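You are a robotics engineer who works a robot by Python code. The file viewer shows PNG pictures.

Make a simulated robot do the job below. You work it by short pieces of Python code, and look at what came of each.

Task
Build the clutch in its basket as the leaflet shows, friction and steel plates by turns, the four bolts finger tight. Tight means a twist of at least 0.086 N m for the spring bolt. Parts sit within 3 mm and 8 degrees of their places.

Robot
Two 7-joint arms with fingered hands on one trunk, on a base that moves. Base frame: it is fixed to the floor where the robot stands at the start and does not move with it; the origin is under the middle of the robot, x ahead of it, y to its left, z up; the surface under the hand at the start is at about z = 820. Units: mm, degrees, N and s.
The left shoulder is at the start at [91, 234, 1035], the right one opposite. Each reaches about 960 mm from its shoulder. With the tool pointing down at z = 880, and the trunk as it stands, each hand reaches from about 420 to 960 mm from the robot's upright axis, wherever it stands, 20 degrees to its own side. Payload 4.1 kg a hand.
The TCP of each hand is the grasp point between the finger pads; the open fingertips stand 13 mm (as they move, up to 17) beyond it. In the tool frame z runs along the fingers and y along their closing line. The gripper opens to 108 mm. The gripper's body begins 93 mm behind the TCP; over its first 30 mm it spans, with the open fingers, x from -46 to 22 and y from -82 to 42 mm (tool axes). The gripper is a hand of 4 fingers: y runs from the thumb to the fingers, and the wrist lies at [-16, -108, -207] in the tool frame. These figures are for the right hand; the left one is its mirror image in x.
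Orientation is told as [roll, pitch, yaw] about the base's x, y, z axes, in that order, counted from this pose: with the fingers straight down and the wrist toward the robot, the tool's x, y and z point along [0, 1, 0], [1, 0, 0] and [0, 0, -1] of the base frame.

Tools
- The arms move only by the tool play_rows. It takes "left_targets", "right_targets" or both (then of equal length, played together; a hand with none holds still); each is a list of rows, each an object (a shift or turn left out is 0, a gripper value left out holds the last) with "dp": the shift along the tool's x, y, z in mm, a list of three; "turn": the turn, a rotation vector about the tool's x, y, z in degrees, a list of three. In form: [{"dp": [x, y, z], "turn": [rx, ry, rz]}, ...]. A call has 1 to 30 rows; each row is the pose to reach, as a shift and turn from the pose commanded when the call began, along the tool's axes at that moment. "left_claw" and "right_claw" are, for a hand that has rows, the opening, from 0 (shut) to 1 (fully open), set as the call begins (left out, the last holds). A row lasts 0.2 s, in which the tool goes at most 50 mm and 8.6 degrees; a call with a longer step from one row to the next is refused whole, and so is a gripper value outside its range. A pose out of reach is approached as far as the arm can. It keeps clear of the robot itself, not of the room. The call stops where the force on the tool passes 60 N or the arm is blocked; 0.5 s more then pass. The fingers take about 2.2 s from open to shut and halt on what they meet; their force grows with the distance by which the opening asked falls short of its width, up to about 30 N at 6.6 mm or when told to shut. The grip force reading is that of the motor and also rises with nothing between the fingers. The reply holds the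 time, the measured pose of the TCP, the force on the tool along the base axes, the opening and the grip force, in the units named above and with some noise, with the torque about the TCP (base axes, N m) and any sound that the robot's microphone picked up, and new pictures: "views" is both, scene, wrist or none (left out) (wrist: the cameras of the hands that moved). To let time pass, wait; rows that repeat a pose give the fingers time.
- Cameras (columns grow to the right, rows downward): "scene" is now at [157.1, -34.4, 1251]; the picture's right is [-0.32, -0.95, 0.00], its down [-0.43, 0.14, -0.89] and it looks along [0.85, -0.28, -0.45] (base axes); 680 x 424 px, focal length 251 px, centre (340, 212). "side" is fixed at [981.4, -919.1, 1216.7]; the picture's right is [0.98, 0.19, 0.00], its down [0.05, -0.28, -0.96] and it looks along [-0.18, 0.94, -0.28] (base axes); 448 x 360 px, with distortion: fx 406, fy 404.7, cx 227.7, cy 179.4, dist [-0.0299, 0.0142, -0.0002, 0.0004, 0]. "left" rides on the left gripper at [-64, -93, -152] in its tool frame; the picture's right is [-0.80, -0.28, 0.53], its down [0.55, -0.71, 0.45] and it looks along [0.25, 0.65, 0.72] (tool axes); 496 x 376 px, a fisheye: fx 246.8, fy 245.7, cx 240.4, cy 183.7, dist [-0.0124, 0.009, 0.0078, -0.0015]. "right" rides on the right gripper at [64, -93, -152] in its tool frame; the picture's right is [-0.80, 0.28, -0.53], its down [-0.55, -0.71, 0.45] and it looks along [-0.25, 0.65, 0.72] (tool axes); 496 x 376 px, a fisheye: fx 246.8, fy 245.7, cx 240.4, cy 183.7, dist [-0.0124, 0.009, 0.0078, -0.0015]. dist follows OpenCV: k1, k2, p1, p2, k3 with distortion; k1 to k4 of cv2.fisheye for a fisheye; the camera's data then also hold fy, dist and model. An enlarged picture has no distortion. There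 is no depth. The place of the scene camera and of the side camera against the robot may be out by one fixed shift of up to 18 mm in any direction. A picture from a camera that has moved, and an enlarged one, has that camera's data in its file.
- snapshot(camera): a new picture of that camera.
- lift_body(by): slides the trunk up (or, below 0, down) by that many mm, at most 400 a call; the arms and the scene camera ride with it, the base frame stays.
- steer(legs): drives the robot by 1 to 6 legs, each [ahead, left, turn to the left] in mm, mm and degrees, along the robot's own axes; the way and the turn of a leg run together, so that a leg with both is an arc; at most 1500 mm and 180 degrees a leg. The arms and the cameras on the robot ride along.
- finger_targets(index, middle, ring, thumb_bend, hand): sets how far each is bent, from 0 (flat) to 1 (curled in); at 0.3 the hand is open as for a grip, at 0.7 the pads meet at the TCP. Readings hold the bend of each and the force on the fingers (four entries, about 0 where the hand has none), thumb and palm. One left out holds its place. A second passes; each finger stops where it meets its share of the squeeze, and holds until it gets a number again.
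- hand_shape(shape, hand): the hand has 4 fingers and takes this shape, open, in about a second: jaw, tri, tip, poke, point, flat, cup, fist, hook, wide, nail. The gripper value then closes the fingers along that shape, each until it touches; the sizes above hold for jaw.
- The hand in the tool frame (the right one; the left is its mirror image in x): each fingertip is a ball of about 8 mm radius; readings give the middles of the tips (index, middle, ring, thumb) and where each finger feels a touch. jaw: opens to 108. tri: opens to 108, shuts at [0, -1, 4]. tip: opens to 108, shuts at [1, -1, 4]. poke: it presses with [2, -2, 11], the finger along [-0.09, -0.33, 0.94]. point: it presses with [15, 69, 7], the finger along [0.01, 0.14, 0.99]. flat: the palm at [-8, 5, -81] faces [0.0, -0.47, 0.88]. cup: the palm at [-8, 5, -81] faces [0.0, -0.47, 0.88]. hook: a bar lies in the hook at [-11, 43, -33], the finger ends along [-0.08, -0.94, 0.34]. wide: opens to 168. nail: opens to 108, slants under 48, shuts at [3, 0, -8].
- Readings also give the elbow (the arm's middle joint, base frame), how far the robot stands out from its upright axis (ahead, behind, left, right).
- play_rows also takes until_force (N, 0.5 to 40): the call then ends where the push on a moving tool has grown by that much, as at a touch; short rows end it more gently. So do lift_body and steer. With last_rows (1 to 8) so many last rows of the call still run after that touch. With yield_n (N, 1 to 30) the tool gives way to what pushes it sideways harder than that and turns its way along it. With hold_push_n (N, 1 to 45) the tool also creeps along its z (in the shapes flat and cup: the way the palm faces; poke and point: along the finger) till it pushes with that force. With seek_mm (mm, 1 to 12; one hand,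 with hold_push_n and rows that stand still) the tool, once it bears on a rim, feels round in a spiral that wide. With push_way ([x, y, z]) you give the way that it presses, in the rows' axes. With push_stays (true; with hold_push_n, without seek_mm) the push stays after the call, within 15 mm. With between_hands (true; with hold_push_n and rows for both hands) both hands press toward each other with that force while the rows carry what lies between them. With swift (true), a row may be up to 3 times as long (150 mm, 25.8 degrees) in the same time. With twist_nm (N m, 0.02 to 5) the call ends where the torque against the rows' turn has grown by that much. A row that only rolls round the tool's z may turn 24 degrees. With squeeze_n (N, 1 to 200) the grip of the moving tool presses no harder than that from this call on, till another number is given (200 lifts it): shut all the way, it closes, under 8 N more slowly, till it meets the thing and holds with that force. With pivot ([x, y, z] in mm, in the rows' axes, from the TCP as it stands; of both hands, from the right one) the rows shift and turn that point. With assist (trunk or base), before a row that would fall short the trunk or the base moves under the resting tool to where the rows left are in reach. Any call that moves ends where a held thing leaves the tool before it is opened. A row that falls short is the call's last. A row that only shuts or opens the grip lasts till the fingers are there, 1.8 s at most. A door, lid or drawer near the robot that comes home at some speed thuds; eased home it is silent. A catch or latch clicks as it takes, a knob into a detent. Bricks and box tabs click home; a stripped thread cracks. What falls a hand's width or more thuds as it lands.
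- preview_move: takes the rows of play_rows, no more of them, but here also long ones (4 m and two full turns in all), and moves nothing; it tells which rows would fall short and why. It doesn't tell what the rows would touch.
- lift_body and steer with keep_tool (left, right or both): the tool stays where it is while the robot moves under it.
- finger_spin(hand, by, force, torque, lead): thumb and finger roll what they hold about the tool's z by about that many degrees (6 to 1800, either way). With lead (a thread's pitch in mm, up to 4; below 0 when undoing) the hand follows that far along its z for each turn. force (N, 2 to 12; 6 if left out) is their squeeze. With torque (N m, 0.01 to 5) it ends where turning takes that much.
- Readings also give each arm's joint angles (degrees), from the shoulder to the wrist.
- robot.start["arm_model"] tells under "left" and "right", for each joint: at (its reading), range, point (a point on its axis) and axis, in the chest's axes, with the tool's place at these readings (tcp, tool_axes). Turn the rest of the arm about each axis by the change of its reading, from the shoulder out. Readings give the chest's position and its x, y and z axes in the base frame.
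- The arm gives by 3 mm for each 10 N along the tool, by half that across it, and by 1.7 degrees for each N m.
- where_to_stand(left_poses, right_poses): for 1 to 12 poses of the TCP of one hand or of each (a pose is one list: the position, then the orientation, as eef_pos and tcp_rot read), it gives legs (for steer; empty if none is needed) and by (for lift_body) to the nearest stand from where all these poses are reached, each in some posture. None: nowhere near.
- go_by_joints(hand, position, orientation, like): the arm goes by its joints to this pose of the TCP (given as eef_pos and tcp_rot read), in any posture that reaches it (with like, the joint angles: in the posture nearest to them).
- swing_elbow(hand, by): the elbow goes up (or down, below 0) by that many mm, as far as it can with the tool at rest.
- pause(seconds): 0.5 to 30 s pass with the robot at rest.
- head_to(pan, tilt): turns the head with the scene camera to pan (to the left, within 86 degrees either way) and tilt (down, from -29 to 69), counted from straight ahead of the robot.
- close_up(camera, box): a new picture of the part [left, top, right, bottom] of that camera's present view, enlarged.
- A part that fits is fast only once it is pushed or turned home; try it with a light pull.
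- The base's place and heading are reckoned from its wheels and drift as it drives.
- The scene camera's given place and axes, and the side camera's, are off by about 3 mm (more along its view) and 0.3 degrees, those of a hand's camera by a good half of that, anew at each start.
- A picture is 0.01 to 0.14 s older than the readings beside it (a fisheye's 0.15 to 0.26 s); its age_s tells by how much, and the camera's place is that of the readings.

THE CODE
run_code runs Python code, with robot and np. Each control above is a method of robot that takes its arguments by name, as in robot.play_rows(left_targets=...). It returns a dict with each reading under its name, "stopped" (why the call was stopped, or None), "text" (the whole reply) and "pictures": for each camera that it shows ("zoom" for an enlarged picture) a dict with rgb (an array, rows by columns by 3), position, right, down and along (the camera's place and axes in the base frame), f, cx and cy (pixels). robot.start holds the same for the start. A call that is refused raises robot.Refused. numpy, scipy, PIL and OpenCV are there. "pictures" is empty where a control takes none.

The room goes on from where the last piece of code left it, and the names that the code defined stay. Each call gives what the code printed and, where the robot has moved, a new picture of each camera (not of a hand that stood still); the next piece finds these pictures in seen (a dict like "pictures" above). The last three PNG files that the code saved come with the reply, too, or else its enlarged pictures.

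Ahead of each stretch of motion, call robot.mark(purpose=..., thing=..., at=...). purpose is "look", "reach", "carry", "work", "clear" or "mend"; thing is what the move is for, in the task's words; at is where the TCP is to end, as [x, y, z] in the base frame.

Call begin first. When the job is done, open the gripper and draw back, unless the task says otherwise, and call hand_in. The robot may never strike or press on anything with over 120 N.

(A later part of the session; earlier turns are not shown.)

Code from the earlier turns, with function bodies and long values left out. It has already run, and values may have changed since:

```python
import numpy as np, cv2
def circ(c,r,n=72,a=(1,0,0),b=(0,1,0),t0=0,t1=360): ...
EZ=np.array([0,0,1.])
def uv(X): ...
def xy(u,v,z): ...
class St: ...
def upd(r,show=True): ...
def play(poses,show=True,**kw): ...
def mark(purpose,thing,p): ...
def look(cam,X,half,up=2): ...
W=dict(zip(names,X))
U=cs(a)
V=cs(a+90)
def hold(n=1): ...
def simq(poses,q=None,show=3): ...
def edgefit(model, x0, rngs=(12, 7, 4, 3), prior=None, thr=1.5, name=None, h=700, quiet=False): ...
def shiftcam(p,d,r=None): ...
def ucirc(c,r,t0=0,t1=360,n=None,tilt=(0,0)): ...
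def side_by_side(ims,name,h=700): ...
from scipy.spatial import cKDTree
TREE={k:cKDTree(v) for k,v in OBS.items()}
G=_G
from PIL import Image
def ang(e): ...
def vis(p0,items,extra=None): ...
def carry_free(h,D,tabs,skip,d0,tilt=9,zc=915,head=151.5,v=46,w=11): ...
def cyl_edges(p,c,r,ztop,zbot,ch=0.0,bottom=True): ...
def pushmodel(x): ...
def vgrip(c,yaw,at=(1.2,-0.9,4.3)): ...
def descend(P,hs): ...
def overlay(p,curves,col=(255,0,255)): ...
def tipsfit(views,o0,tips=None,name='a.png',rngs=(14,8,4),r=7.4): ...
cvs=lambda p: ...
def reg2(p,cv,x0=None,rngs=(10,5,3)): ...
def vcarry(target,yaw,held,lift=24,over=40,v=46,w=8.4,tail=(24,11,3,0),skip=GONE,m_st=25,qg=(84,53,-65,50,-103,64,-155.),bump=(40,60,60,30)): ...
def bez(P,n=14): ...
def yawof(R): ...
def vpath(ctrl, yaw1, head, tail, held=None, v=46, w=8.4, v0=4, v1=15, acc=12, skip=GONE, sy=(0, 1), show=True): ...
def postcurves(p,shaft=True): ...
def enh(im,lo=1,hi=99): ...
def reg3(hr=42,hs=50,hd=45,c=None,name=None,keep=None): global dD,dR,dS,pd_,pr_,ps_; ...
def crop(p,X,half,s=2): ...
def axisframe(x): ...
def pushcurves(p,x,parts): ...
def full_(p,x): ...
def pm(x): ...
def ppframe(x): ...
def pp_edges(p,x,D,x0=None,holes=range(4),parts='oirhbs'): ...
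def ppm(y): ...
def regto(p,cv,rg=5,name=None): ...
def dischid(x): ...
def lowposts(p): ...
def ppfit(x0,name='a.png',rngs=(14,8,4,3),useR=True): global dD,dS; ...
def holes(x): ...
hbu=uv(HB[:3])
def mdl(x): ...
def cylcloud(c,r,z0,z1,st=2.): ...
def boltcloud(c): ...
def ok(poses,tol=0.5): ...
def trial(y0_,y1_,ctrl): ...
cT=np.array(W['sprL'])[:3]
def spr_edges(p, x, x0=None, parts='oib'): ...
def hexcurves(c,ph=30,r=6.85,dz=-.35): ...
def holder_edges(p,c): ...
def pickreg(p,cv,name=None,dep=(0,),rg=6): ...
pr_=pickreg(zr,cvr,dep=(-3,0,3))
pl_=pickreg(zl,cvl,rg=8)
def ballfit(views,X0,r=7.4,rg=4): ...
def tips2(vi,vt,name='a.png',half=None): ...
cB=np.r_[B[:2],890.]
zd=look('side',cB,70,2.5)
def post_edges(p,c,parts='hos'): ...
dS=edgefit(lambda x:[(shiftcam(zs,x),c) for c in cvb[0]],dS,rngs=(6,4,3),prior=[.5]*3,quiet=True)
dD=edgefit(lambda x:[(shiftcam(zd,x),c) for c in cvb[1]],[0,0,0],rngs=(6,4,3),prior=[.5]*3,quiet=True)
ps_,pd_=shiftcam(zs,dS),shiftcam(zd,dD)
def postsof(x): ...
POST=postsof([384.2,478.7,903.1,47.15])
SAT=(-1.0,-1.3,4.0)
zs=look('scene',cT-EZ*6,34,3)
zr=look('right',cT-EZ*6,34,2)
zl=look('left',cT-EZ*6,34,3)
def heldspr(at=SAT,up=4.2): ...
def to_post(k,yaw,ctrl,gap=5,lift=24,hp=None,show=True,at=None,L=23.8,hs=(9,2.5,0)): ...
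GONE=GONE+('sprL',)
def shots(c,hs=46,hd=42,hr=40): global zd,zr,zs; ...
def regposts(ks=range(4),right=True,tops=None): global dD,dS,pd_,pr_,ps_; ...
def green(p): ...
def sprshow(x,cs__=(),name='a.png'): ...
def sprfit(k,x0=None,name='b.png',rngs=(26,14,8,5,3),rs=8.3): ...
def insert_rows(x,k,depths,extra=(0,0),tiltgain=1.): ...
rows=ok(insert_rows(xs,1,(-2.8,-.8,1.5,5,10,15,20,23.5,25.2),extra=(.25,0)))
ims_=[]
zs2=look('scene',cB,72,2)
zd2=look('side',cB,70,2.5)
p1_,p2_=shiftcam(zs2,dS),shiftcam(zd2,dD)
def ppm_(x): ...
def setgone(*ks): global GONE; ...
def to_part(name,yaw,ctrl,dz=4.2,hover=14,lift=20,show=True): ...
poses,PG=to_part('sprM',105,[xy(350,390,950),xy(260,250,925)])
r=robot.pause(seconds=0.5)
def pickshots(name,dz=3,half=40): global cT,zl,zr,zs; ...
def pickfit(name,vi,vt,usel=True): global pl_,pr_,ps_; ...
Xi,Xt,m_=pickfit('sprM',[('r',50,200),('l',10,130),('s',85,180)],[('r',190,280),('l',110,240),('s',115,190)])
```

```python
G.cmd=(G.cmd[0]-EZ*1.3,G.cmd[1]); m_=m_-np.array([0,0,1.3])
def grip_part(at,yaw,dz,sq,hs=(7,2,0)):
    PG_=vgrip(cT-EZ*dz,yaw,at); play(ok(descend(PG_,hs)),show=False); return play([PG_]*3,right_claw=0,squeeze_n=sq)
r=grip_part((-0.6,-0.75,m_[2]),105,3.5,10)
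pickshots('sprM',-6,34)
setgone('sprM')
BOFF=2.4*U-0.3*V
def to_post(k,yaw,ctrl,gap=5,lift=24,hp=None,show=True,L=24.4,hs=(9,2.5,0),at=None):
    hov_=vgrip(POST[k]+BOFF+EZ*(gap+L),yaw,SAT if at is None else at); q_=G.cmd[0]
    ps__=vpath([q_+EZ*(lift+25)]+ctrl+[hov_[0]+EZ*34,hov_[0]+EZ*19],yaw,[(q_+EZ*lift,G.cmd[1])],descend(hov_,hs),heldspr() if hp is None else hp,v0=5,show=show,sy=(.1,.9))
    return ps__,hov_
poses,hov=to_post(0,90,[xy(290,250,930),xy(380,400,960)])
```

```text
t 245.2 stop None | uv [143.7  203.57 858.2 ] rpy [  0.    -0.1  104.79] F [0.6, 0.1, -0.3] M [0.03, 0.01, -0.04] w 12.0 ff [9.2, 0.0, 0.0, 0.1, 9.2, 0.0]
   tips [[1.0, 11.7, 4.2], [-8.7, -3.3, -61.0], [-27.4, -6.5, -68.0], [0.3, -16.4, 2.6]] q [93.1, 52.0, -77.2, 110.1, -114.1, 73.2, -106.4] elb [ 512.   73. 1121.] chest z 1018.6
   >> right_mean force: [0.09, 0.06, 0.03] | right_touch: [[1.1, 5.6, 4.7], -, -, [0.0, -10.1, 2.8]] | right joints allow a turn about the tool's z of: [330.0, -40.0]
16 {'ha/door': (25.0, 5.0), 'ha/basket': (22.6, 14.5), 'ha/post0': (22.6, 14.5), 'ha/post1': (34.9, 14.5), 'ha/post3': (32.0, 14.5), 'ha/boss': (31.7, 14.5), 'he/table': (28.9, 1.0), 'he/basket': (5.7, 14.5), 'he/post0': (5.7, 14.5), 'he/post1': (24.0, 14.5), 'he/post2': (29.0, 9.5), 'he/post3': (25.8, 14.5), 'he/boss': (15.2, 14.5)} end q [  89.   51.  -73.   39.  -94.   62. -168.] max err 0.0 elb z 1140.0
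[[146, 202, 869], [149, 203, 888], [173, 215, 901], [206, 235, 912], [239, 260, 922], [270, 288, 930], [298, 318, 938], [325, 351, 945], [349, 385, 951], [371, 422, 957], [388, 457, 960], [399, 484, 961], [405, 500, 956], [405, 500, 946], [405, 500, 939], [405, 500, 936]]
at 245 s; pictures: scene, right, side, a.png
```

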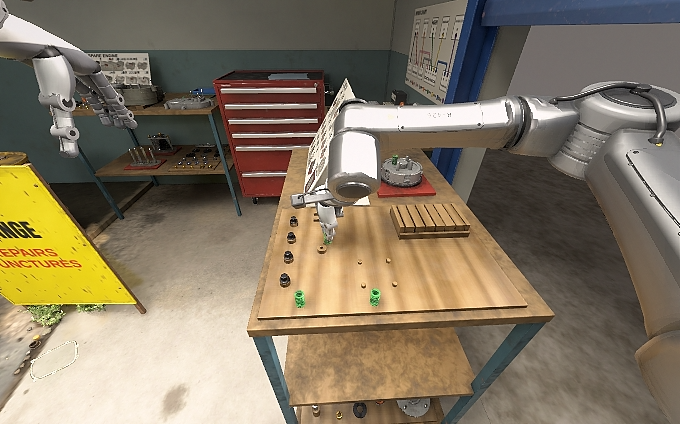

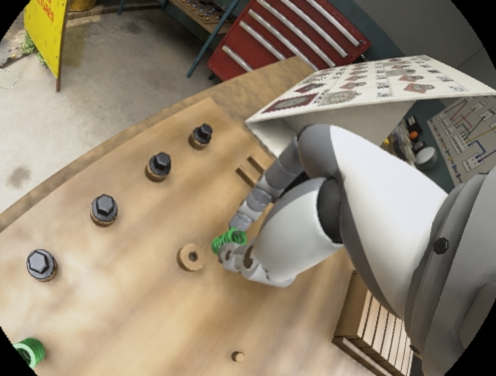

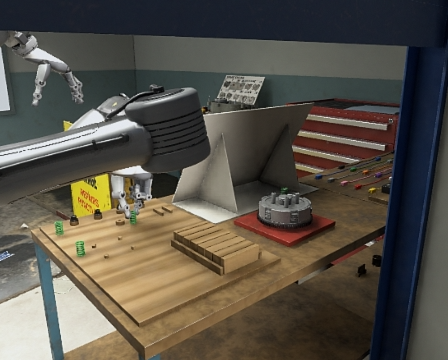

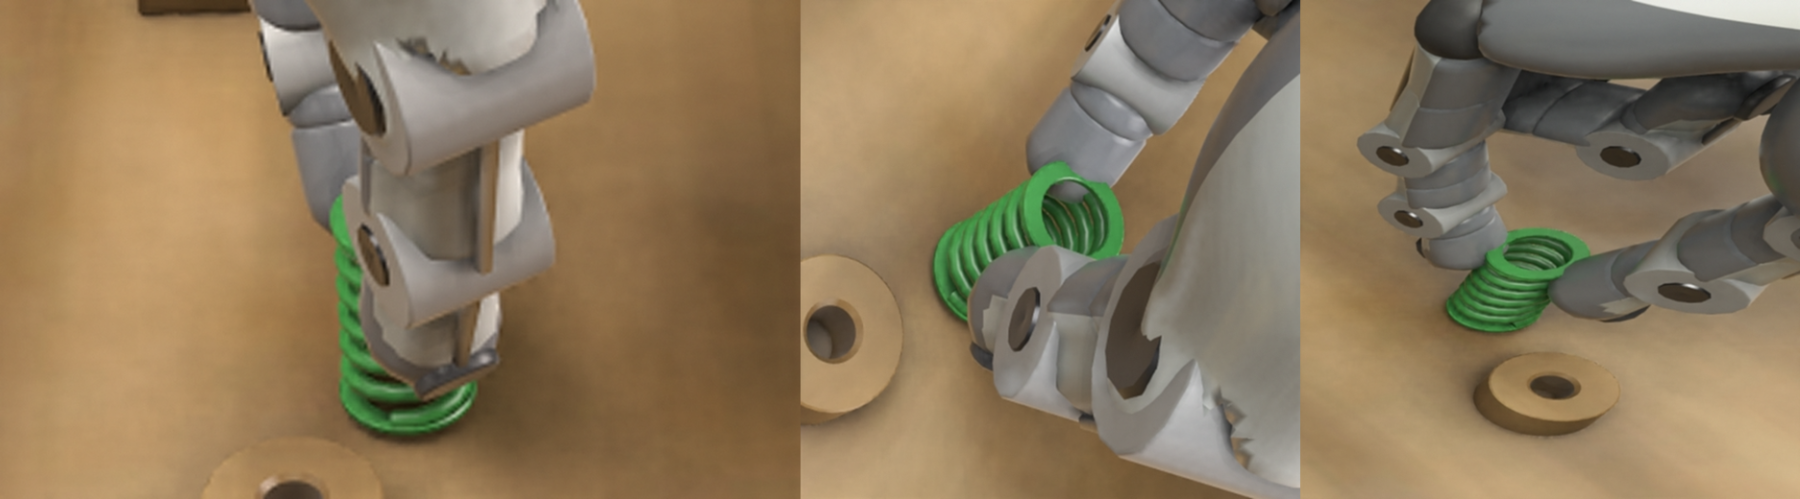

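```python
poses,hov=to_post(0,87,[xy(290,250,930),xy(380,400,960)],show=False)
mark('carry','spring',hov[0]-EZ*29)
r=play(ok(poses))
shots(POST[0]+EZ*8)
c1_,c2_=regposts(ks=(0,2,3),tops=(2,3))
xs=sprfit(0,np.r_[uv(POST[0]+EZ*5),0,0]); sprshow(xs,(c1_,c2_),'b.png')
```

```text
16 {'ha/door': (24.5, 5.5), 'ha/basket': (22.5, 14.5), 'ha/post0': (22.6, 14.5), 'ha/post1': (34.6, 14.5), 'ha/post3': (32.0, 14.5), 'ha/boss': (31.7, 14.5), 'he/table': (28.9, 1.0), 'he/basket': (5.6, 14.5), 'he/post0': (5.7, 14.5), 'he/post1': (24.0, 14.5), 'he/post2': (29.0, 9.5), 'he/post3': (25.8, 14.5), 'he/boss': (15.2, 14.5)} end q [  90.   51.  -73.   39.  -96.   63. -163.] max err 0.0 elb z 1141.0
t 248.9 stop None | uv [403.01 501.2  935.  ] rpy [ 0.1  -0.2  86.79] F [-0.4, 1.0, 0.3] M [0.01, 0.0, 0.0] w 9.9 ff [8.5, 0.1, 0.0, 0.1, 8.6, 0.1]
   tips [[1.1, 11.7, 5.5], [-9.0, -2.4, -63.1], [-27.1, -5.3, -71.3], [-0.3, -15.5, 3.3]] q [89.5, 51.8, -71.7, 40.9, -97.5, 63.5, -162.1] elb [ 520.   75. 1102.] chest z 1017.8
   >> right_touch: [[1.0, 7.0, 3.8], -, -, [0.7, -9.2, 2.9]] | right joints allow a turn about the tool's z of: [50.0, 0.0]
dS [ 0.5   0.15 -0.72] dD [-0.09 -0.06 -0.06]
spring foot from the post: U 1.41 V -2.08, gap 3.7, tilt 0.52 3.92, r 8.20, rms 0.16
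at 249 s; pictures: scene, right, side, a.png, b.png
```

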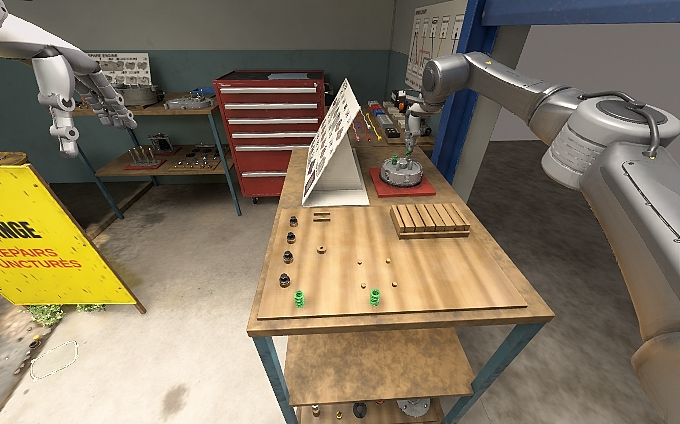

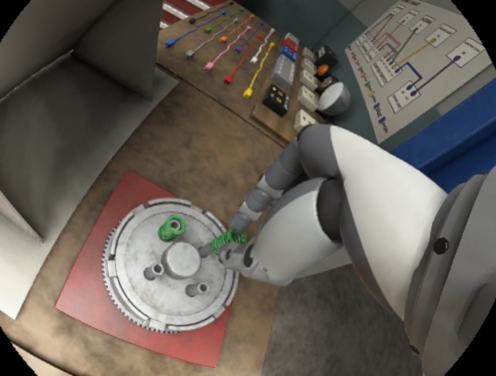

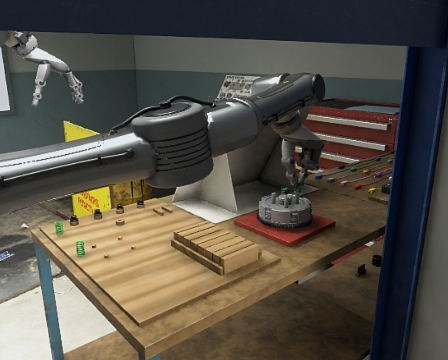

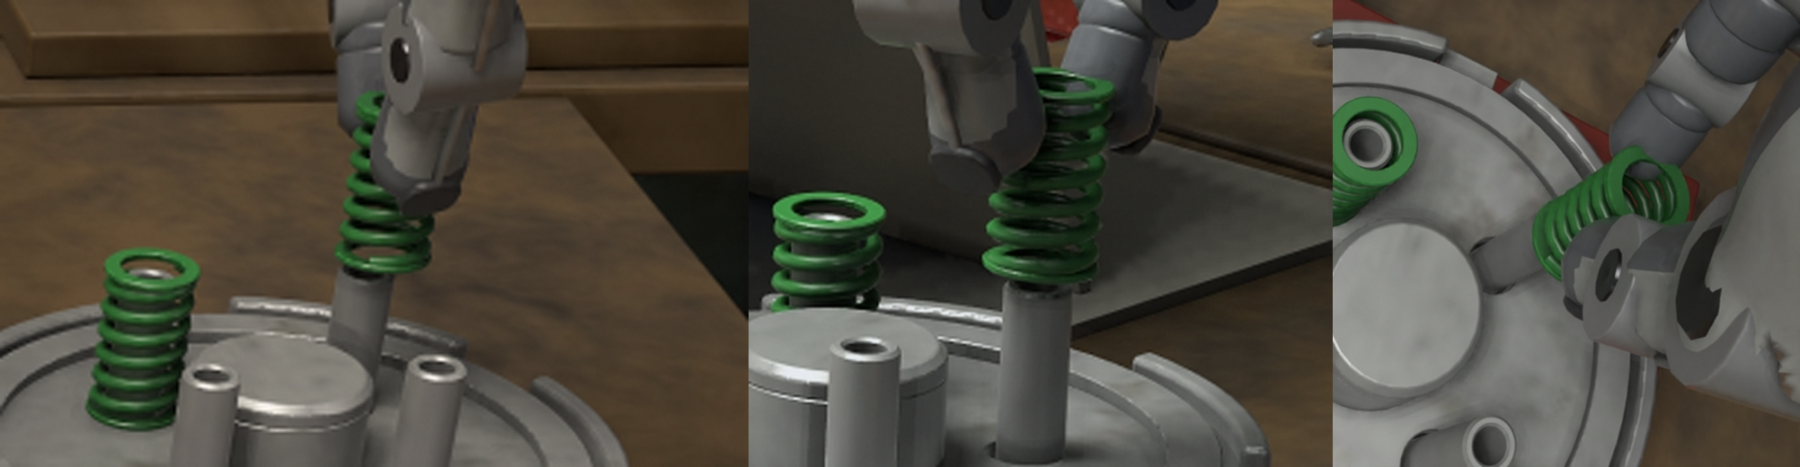

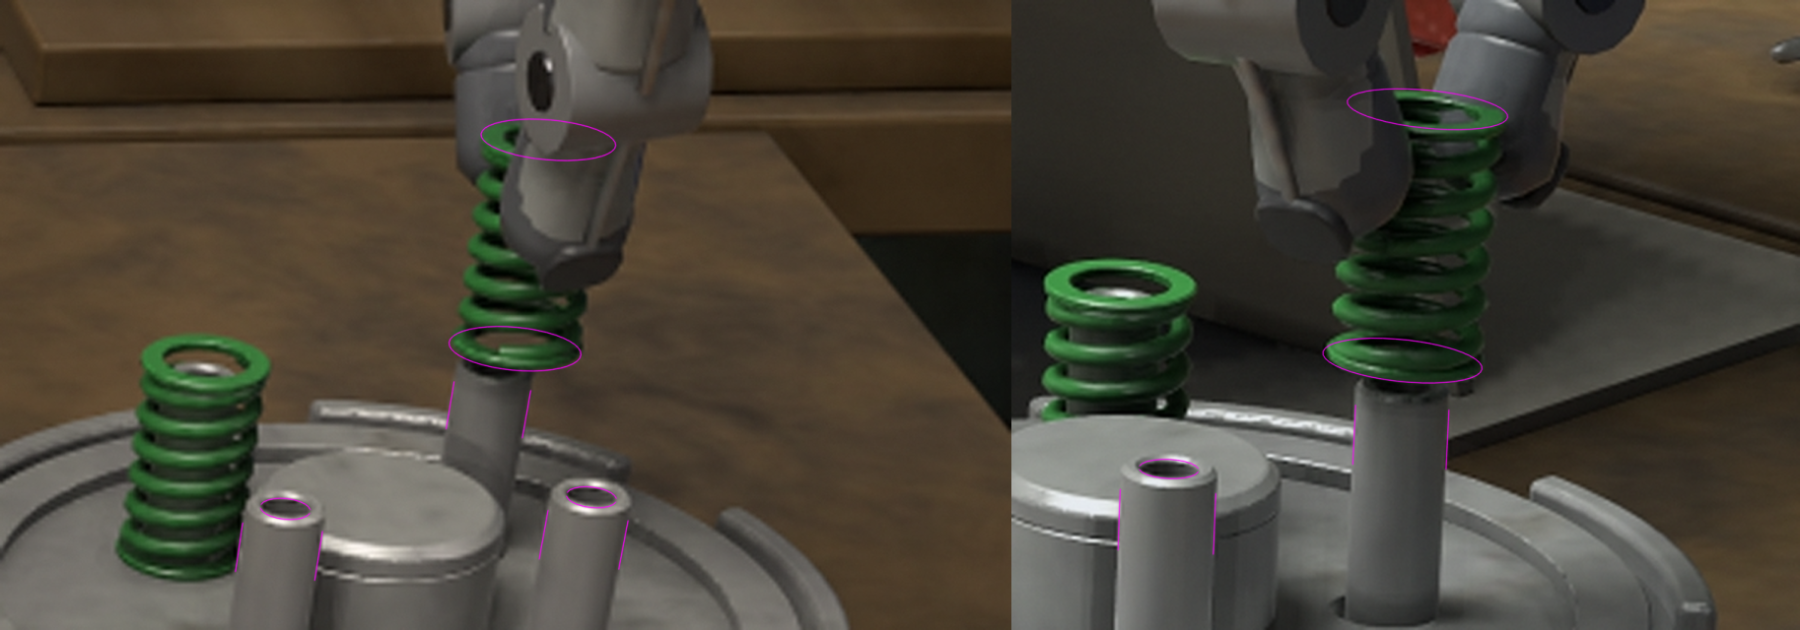

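```python
rows=ok(insert_rows(xs,0,(-2.2,-.6,1.5,5,10,15,19.5,22,22.8)))
r=play(rows,until_force=3)
print(uv(G.cmd[0]),uv(rows[-1][0]))
shots(POST[0]-EZ*8)
```

```text
t 251.4 stop None | uv [402.39 500.86 909.6 ] rpy [-0.3  -4.2  86.79] F [1.3, 0.0, 1.1] M [-0.02, -0.02, 0.01] w 10.0 ff [9.3, 0.0, 0.0, 0.0, 8.7, 0.1]
   tips [[1.1, 11.7, 5.5], [-9.0, -2.4, -63.1], [-27.1, -5.3, -71.3], [-0.3, -15.5, 3.3]] q [86.9, 54.5, -73.1, 48.9, -101.2, 57.8, -155.4] elb [ 540.   67. 1091.] chest z 1017.8
   >> right_touch: [[0.9, 6.7, 4.2], -, -, [-0.2, -8.9, 3.7]] | right joints allow a turn about the tool's z of: [70.0, -10.0]
[403.03 500.32 910.18] [403.03 500.32 910.18]
at 251 s; pictures: scene, right, side, a.png
```

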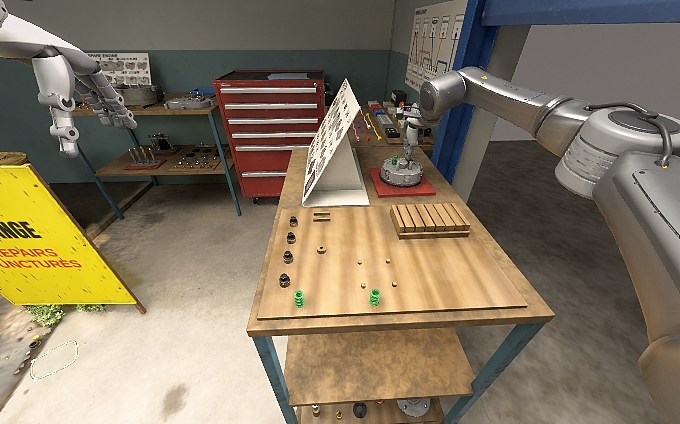

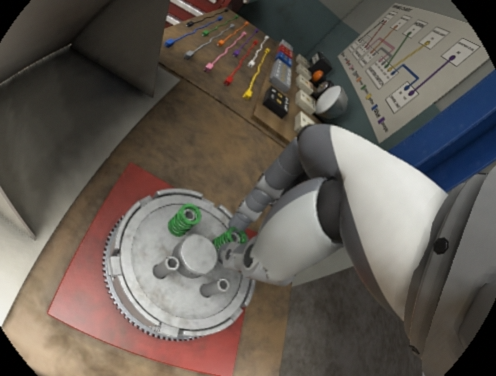

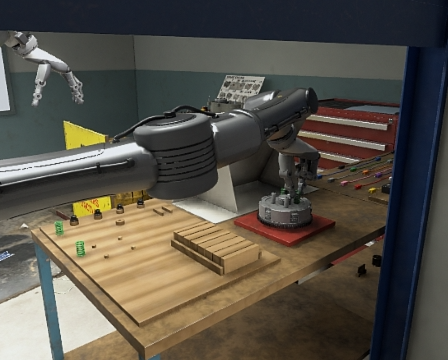

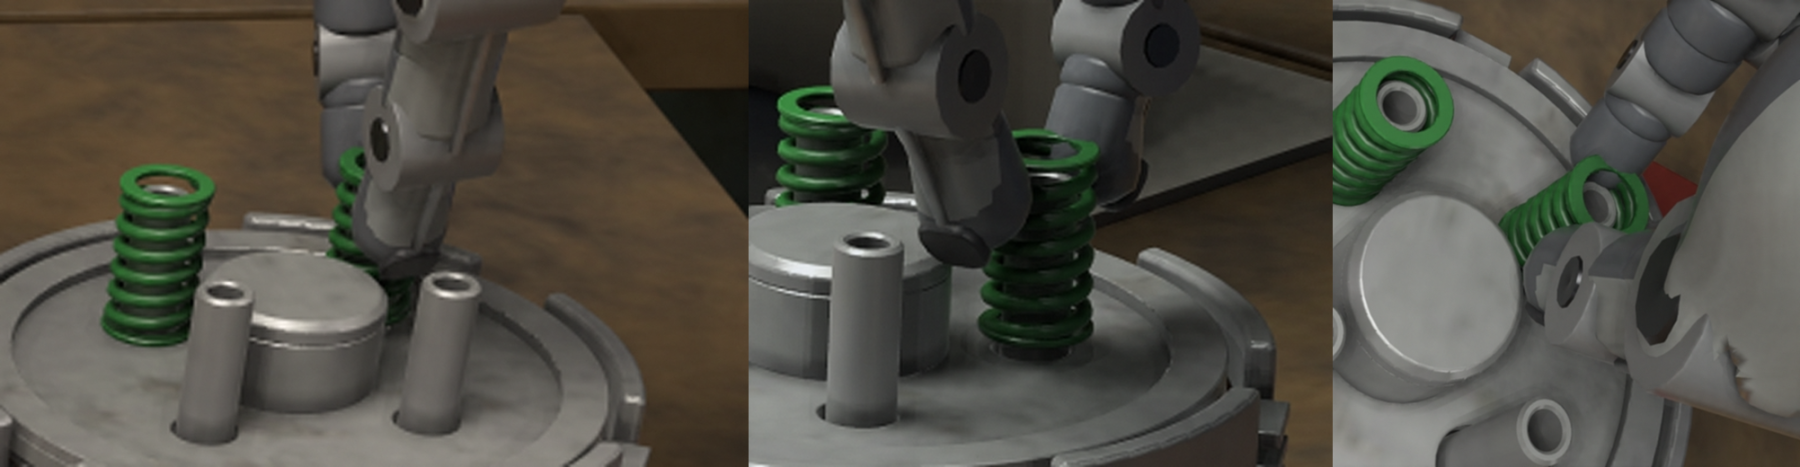

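```python
TREE['post0']=cKDTree(cylcloud(POST[0],8.3,878,906))
for nm_,yaw_,ctrl in (('sprF',120,[xy(385,400,945),xy(280,190,915)]),('sprF',135,[xy(385,400,945),xy(280,190,915)]),('sprN',120,[xy(380,400,945),xy(230,190,915)])):
    poses,PG=to_part(nm_,yaw_,ctrl,dz=3.8,show=False); print([np.round(o_[1]).astype(int).tolist() for o_ in simq(poses,show=0)][::2])
```

```text
17 {'ha/door': (16.1, 13.5), 'ha/table': (31.3, 15.5), 'ha/basket': (18.8, 1.0), 'ha/sprF': (3.1, 15.5), 'ha/post0': (15.4, 1.0), 'ha/post1': (30.8, 1.0), 'ha/post2': (32.7, 3.0), 'ha/post3': (26.0, 1.5), 'ha/boss': (27.3, 1.0)} end q [  90.   71.  -70.  141. -109.   71. -108.] max err 0.0 elb z 1147.0
[[534, 70, 1094], [540, 64, 1110], [592, 28, 1124], [624, -2, 1130], [644, -24, 1134], [652, -34, 1138], [639, -23, 1145], [619, -2, 1142], [618, 2, 1136]]
17 {'ha/door': (31.4, 13.0), 'ha/table': (31.1, 15.5), 'ha/basket': (18.8, 1.0), 'ha/sprF': (3.1, 15.5), 'ha/post0': (15.4, 1.0), 'ha/post1': (30.8, 1.0), 'ha/post2': (32.7, 3.0), 'ha/post3': (26.0, 1.5), 'ha/boss': (27.3, 1.0)} end q [  85.   75.  -69.  138. -103.   60. -130.] max err 0.0 elb z 1132.0
[[534, 70, 1094], [540, 64, 1110], [593, 27, 1123], [628, -4, 1125], [652, -29, 1125], [662, -42, 1125], [657, -37, 1131], [644, -21, 1128], [643, -19, 1122]]
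18 {'ha/door': (22.5, 10.5), 'ha/table': (31.4, 16.5), 'ha/basket': (19.2, 1.0), 'ha/sprN': (3.4, 16.5), 'ha/b4': (33.4, 16.5), 'ha/post0': (15.7, 1.0), 'ha/post1': (30.2, 1.5), 'ha/post2': (30.7, 3.0), 'ha/post3': (26.2, 1.5), 'ha/boss': (27.7, 1.0)} end q [  98.   45.  -73.  130. -112.   79.  -95.] max err 0.0 elb z 1156.0
[[533, 70, 1094], [540, 63, 1110], [582, 34, 1126], [601, 17, 1133], [604, 13, 1138], [589, 24, 1143], [546, 49, 1150], [481, 76, 1156], [462, 85, 1146]]
at 251 s; pictures: none, as the robot has not moved
```

```python
poses,PG=to_part('sprF',132,[xy(385,400,945),xy(280,190,915)],dz=3.8); ok(poses)
mark('clear','spring',G.cmd[0])
r=play(hold(2),right_claw=0.22)
mark('reach','spring',PG[0])
r=play(poses)
r=robot.pause(seconds=0.5); upd(r)
pickshots('sprF')
Image.fromarray(look('scene',cB,62,2)['rgb']).save('b.png')
```

```text
17 {'ha/door': (27.9, 13.0), 'ha/table': (31.2, 15.5), 'ha/basket': (18.8, 1.0), 'ha/sprF': (3.1, 15.5), 'ha/post0': (15.4, 1.0), 'ha/post1': (30.8, 1.0), 'ha/post2': (32.7, 3.0), 'ha/post3': (26.0, 1.5), 'ha/boss': (27.3, 1.0)} end q [  86.   74.  -69.  139. -105.   62. -125.] max err 0.0 elb z 1135.0
[[403, 500, 921], [403, 499, 934], [396, 474, 944], [383, 434, 944], [368, 393, 942], [353, 353, 938], [337, 313, 934], [321, 273, 930], [305, 233, 926], [288, 194, 922], [272, 154, 917], [256, 114, 912], [241, 77, 905], [231, 50, 896], [226, 38, 883], [226, 38, 875], [226, 38, 872]]
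t 253.1 stop None | uv [402.43 500.64 909.7 ] rpy [-0.3  -4.1  86.79] F [0.9, -0.4, 1.0] M [0.03, 0.02, 0.01] w 26.1 ff [0.0, 0.1, 0.0, 0.0, 0.0, 0.0]
   tips [[0.6, 19.9, 3.9], [-10.6, -3.5, -52.1], [-28.1, -8.0, -59.9], [-0.8, -19.3, 2.8]] q [86.9, 54.5, -73.1, 48.9, -101.2, 57.9, -155.4] elb [ 540.   67. 1091.] chest z 1017.8
   >> right_mean force: [0.44, 0.27, 0.02] | right joints allow a turn about the tool's z of: [70.0, -10.0]
t 257.1 stop None | uv [225.06  38.89 870.  ] rpy [ -0.3    0.1  131.69] F [0.9, 0.5, 0.3] M [0.01, 0.01, -0.03] w 26.2 ff [0.1, 0.0, 0.1, 0.0, 0.0, 0.0]
   tips [[0.6, 19.9, 3.9], [-9.9, -5.4, -50.6], [-28.1, -8.0, -59.9], [-0.8, -19.3, 2.8]] q [87.6, 73.9, -69.6, 139.8, -105.4, 62.5, -123.6] elb [ 634.  -13. 1128.] chest z 1016.1
   >> right joints allow a turn about the tool's z of: [330.0, -20.0]
t 257.6 stop None | uv [225.    38.97 870.2 ] rpy [ -0.3    0.1  131.69] F [0.3, -0.1, 0.1] M [0.0, 0.0, -0.01] w 26.2 ff [0.0, 0.0, 0.1, 0.0, 0.0, 0.1]
   tips [[0.6, 19.9, 3.9], [-9.9, -5.4, -50.6], [-28.1, -8.0, -59.9], [-0.8, -19.3, 2.8]] q [87.7, 73.9, -69.6, 139.8, -105.4, 62.5, -123.6] elb [ 634.  -13. 1128.] chest z 1016.1
   >> right_mean force: [0.06, 0.25, 0.15]
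no left view 538.575488687363 is not a number from 0 to 496
at 258 s; pictures: scene, right, side, a.png, b.png
```

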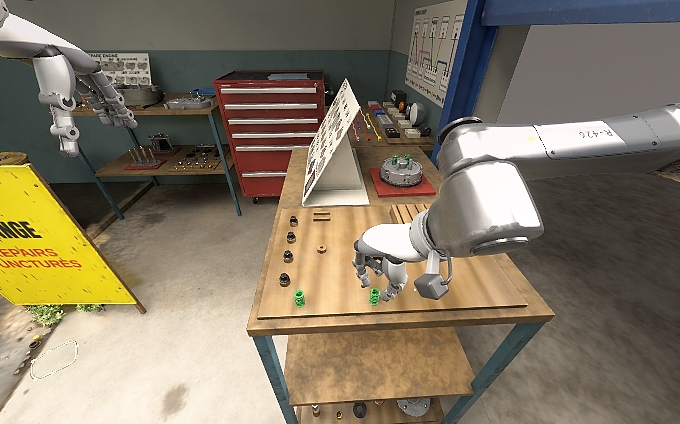

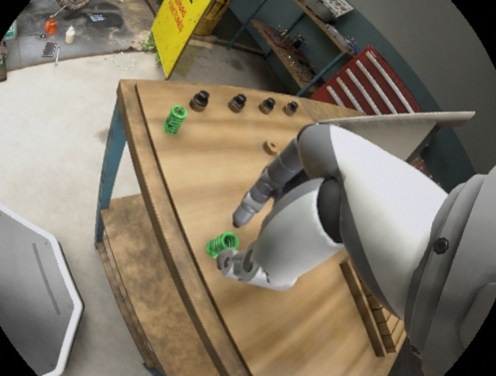

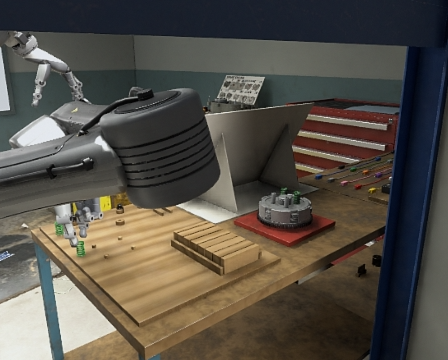

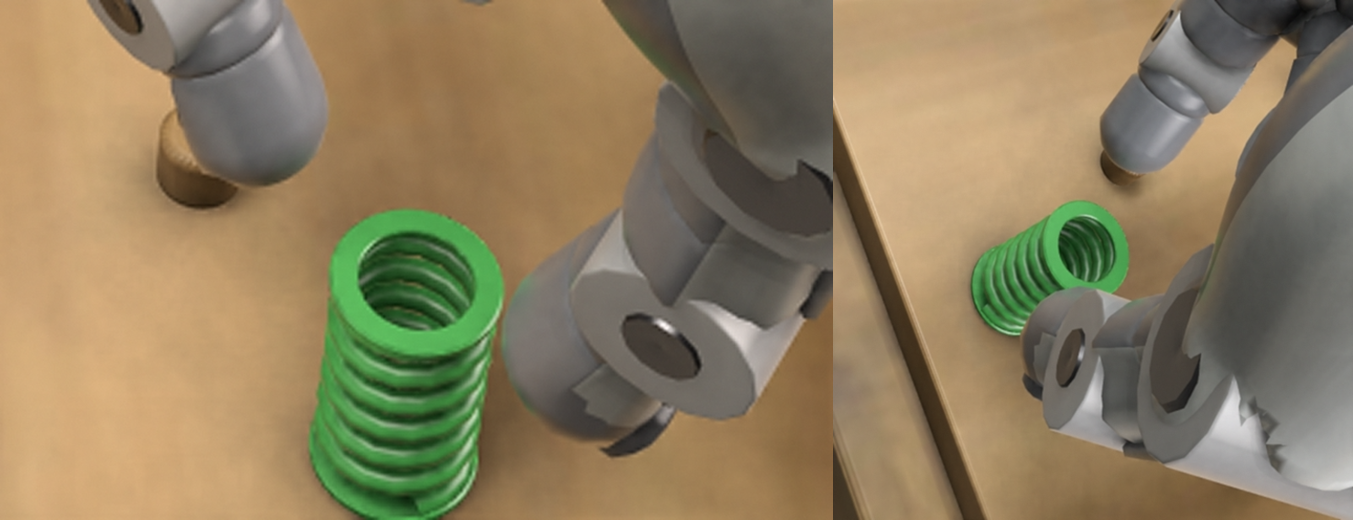

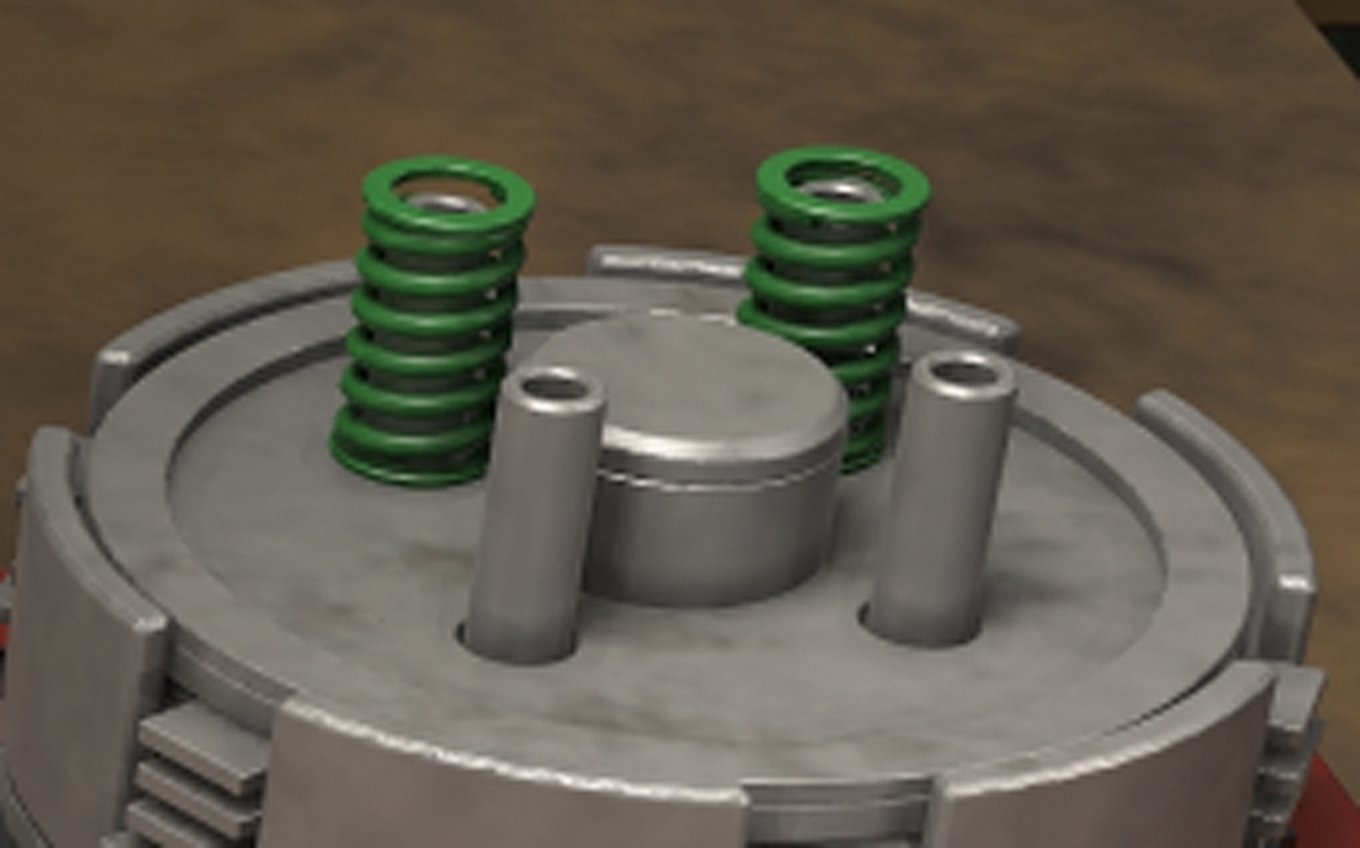

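```python
zl=look('side',cT+EZ*3,40,4)
Xi,Xt,m_=pickfit('sprF',[('r',50,200),('s',0,170),('l',20,150)],[('r',190,280),('s',100,240),('l',-10,60)])
```

```text
gsearch [ 0.98  0.   -0.5   0.  ] next [ 0.87  0.5  -1.5  -3.  ]
reg [-0.42 -0.    0.99] in cam axes [ 0.21 -0.69 -0.79]
gsearch [ 0.86 -0.25 -0.25  0.  ] next [0.39 0.5  0.75 0.  ]
reg [-0.43  0.07  0.79] in cam axes [-0.38 -0.5  -0.65]
gsearch [0.64 0.   0.   0.  ] next [ 0.43 -3.    0.5   0.  ]
reg [0.17 0.02 0.17] in cam axes [ 0.17 -0.15 -0.06]
ball miss [np.float64(0.4), np.float64(0.18), np.float64(0.23)] tool [ 0.22 19.2   5.45]
ball miss [np.float64(0.62), np.float64(0.1), np.float64(0.61)] tool [ -0.95 -19.72   5.56]
middle in commanded tool axes [-0.37 -0.26  5.51]
at 258 s; pictures: b.png, a.png
```

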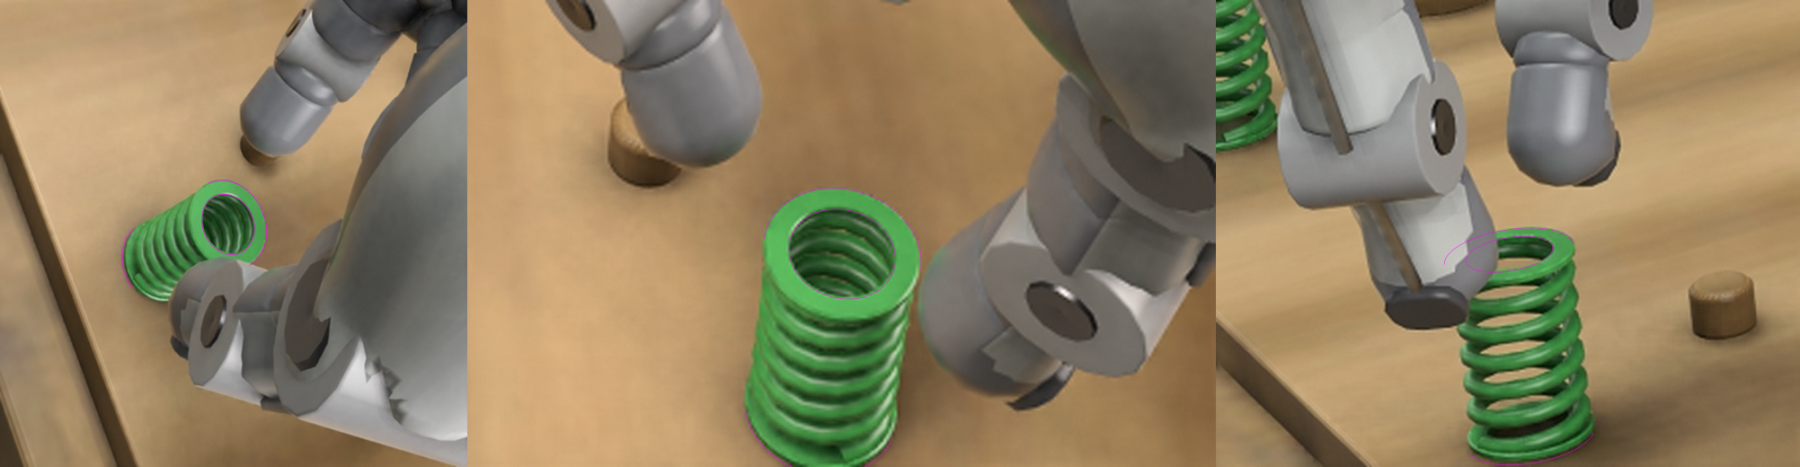

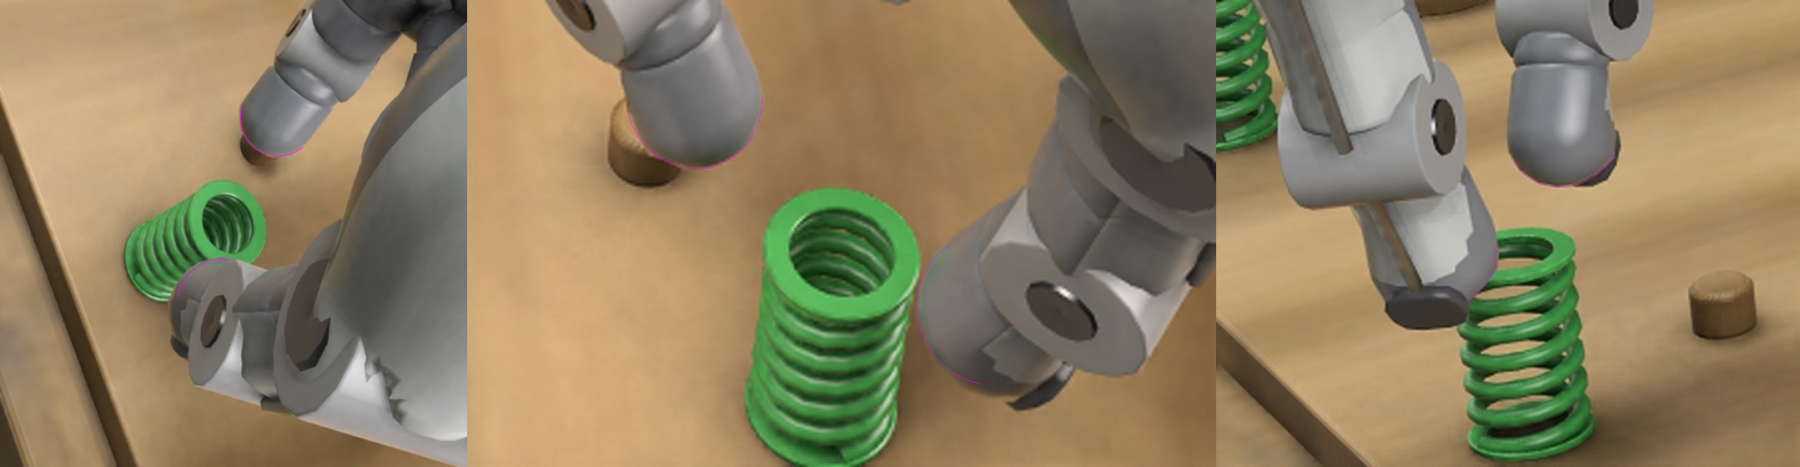

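```python
r=grip_part((-0.1,-0.3,5.5),132,4.2,10)
pickshots('sprF',-6,34)
setgone('sprF'); BOFF=1.6*U+0.2*V
poses,hov=to_post(2,96,[xy(270,150,925),xy(350,360,955)],L=23.7)
```

```text
t 260.4 stop None | uv [224.78  38.92 856.2 ] rpy [ -0.3    0.1  131.69] F [-0.2, 0.8, -0.7] M [0.02, -0.01, -0.02] w 15.4 ff [8.0, 0.1, 0.1, 0.0, 8.1, 0.0]
   tips [[0.6, 14.0, 3.9], [-9.0, -4.6, -60.1], [-27.5, -7.1, -67.3], [0.1, -14.3, 3.8]] q [86.1, 73.4, -70.2, 140.3, -107.8, 62.2, -122.8] elb [ 636.   -9. 1123.] chest z 1016.1
   >> right_mean force: [-0.15, 0.07, 0.08] | right_touch: [[1.4, 8.5, 4.4], -, -, [-0.1, -7.8, 2.7]] | right joints allow a turn about the tool's z of: [320.0, -20.0]
no left view 539.9057531744918 is not a number from 0 to 496
16 {'ha/door': (27.1, 1.5), 'ha/basket': (21.9, 14.5), 'ha/post1': (25.2, 14.5), 'ha/post2': (21.9, 14.5), 'ha/boss': (30.9, 14.5), 'he/table': (31.5, 1.0), 'he/basket': (5.1, 14.5), 'he/post1': (21.4, 14.5), 'he/post2': (5.2, 14.5), 'he/post3': (24.3, 14.5), 'he/boss': (13.8, 14.5)} end q [  89.   56.  -73.   54.  -94.   62. -162.] max err 0.0 elb z 1137.0
[[228, 38, 870], [229, 43, 890], [241, 73, 904], [255, 113, 914], [271, 155, 922], [286, 197, 929], [300, 240, 936], [315, 282, 943], [329, 325, 949], [342, 368, 954], [354, 409, 958], [362, 441, 960], [366, 460, 955], [366, 460, 945], [366, 460, 938], [366, 460, 936]]
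at 260 s; pictures: scene, right, side, a.png
```

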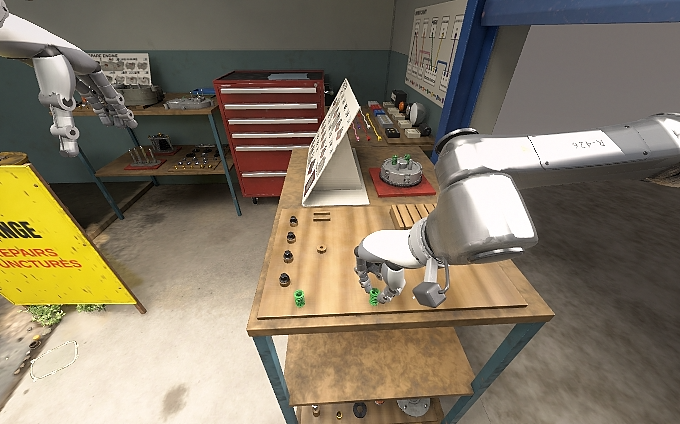

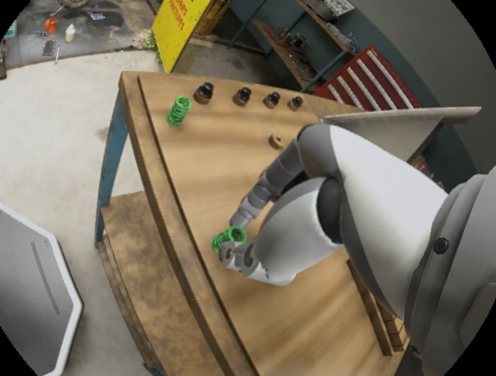

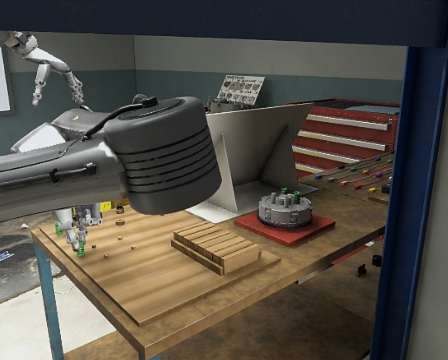

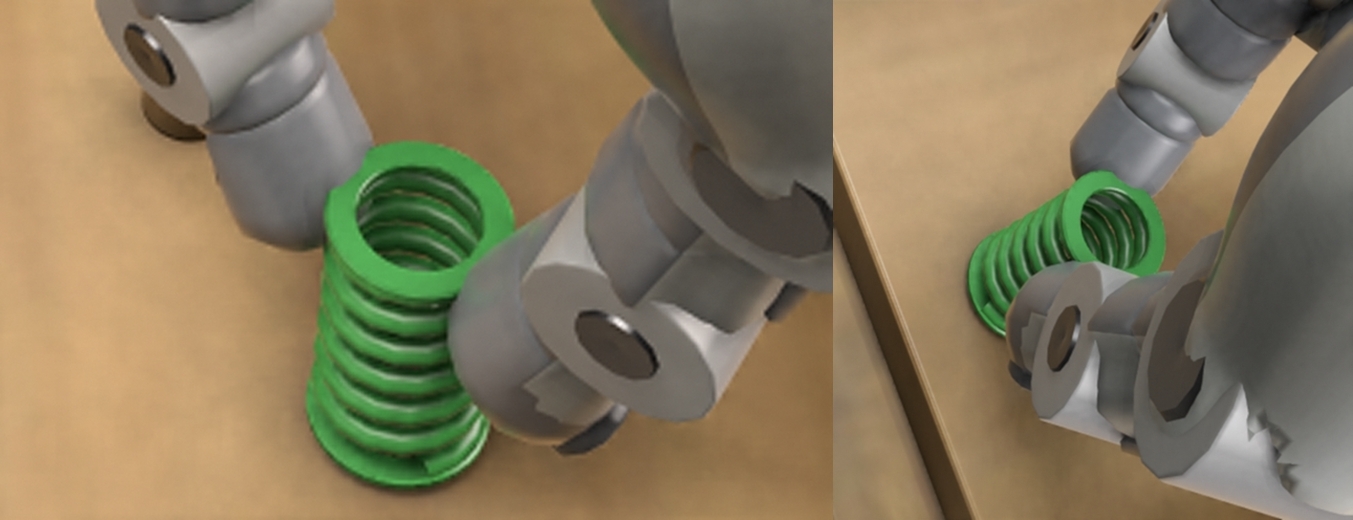

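```python
mark('carry','spring',hov[0]-EZ*29)
r=play(ok(poses))
shots(POST[2]+EZ*8)
c1_,c2_=regposts(ks=(2,3),tops=(3,))
def sprfit2(k,x0,rs=8.25,others=()):
    # as sprfit, but other springs behind may overlap: use edges of the foot ring and top ring by global search
    return None
side_by_side([zs['rgb'],zd['rgb']],'b.png',640)
```

```text
t 264.0 stop None | uv [364.98 460.78 933.7 ] rpy [-0.2  -0.1  95.69] F [0.3, -0.2, -0.1] M [-0.03, -0.03, -0.01] w 15.2 ff [8.1, 0.0, 0.0, 0.0, 8.0, 0.0]
   tips [[0.6, 14.0, 3.9], [-8.6, -3.2, -63.1], [-27.2, -4.1, -71.1], [0.1, -14.3, 3.8]] q [88.8, 56.8, -72.6, 55.8, -95.4, 62.7, -160.7] elb [ 552.   58. 1110.] chest z 1016.7
   >> right_touch: [[0.7, 9.2, 4.2], -, -, [-0.4, -7.9, 3.5]] | right joints allow a turn about the tool's z of: [80.0, 0.0]
dS [ 0.57  0.14 -0.63] dD [-0.03 -0.    0.15]
at 264 s; pictures: scene, right, side, a.png, b.png
```

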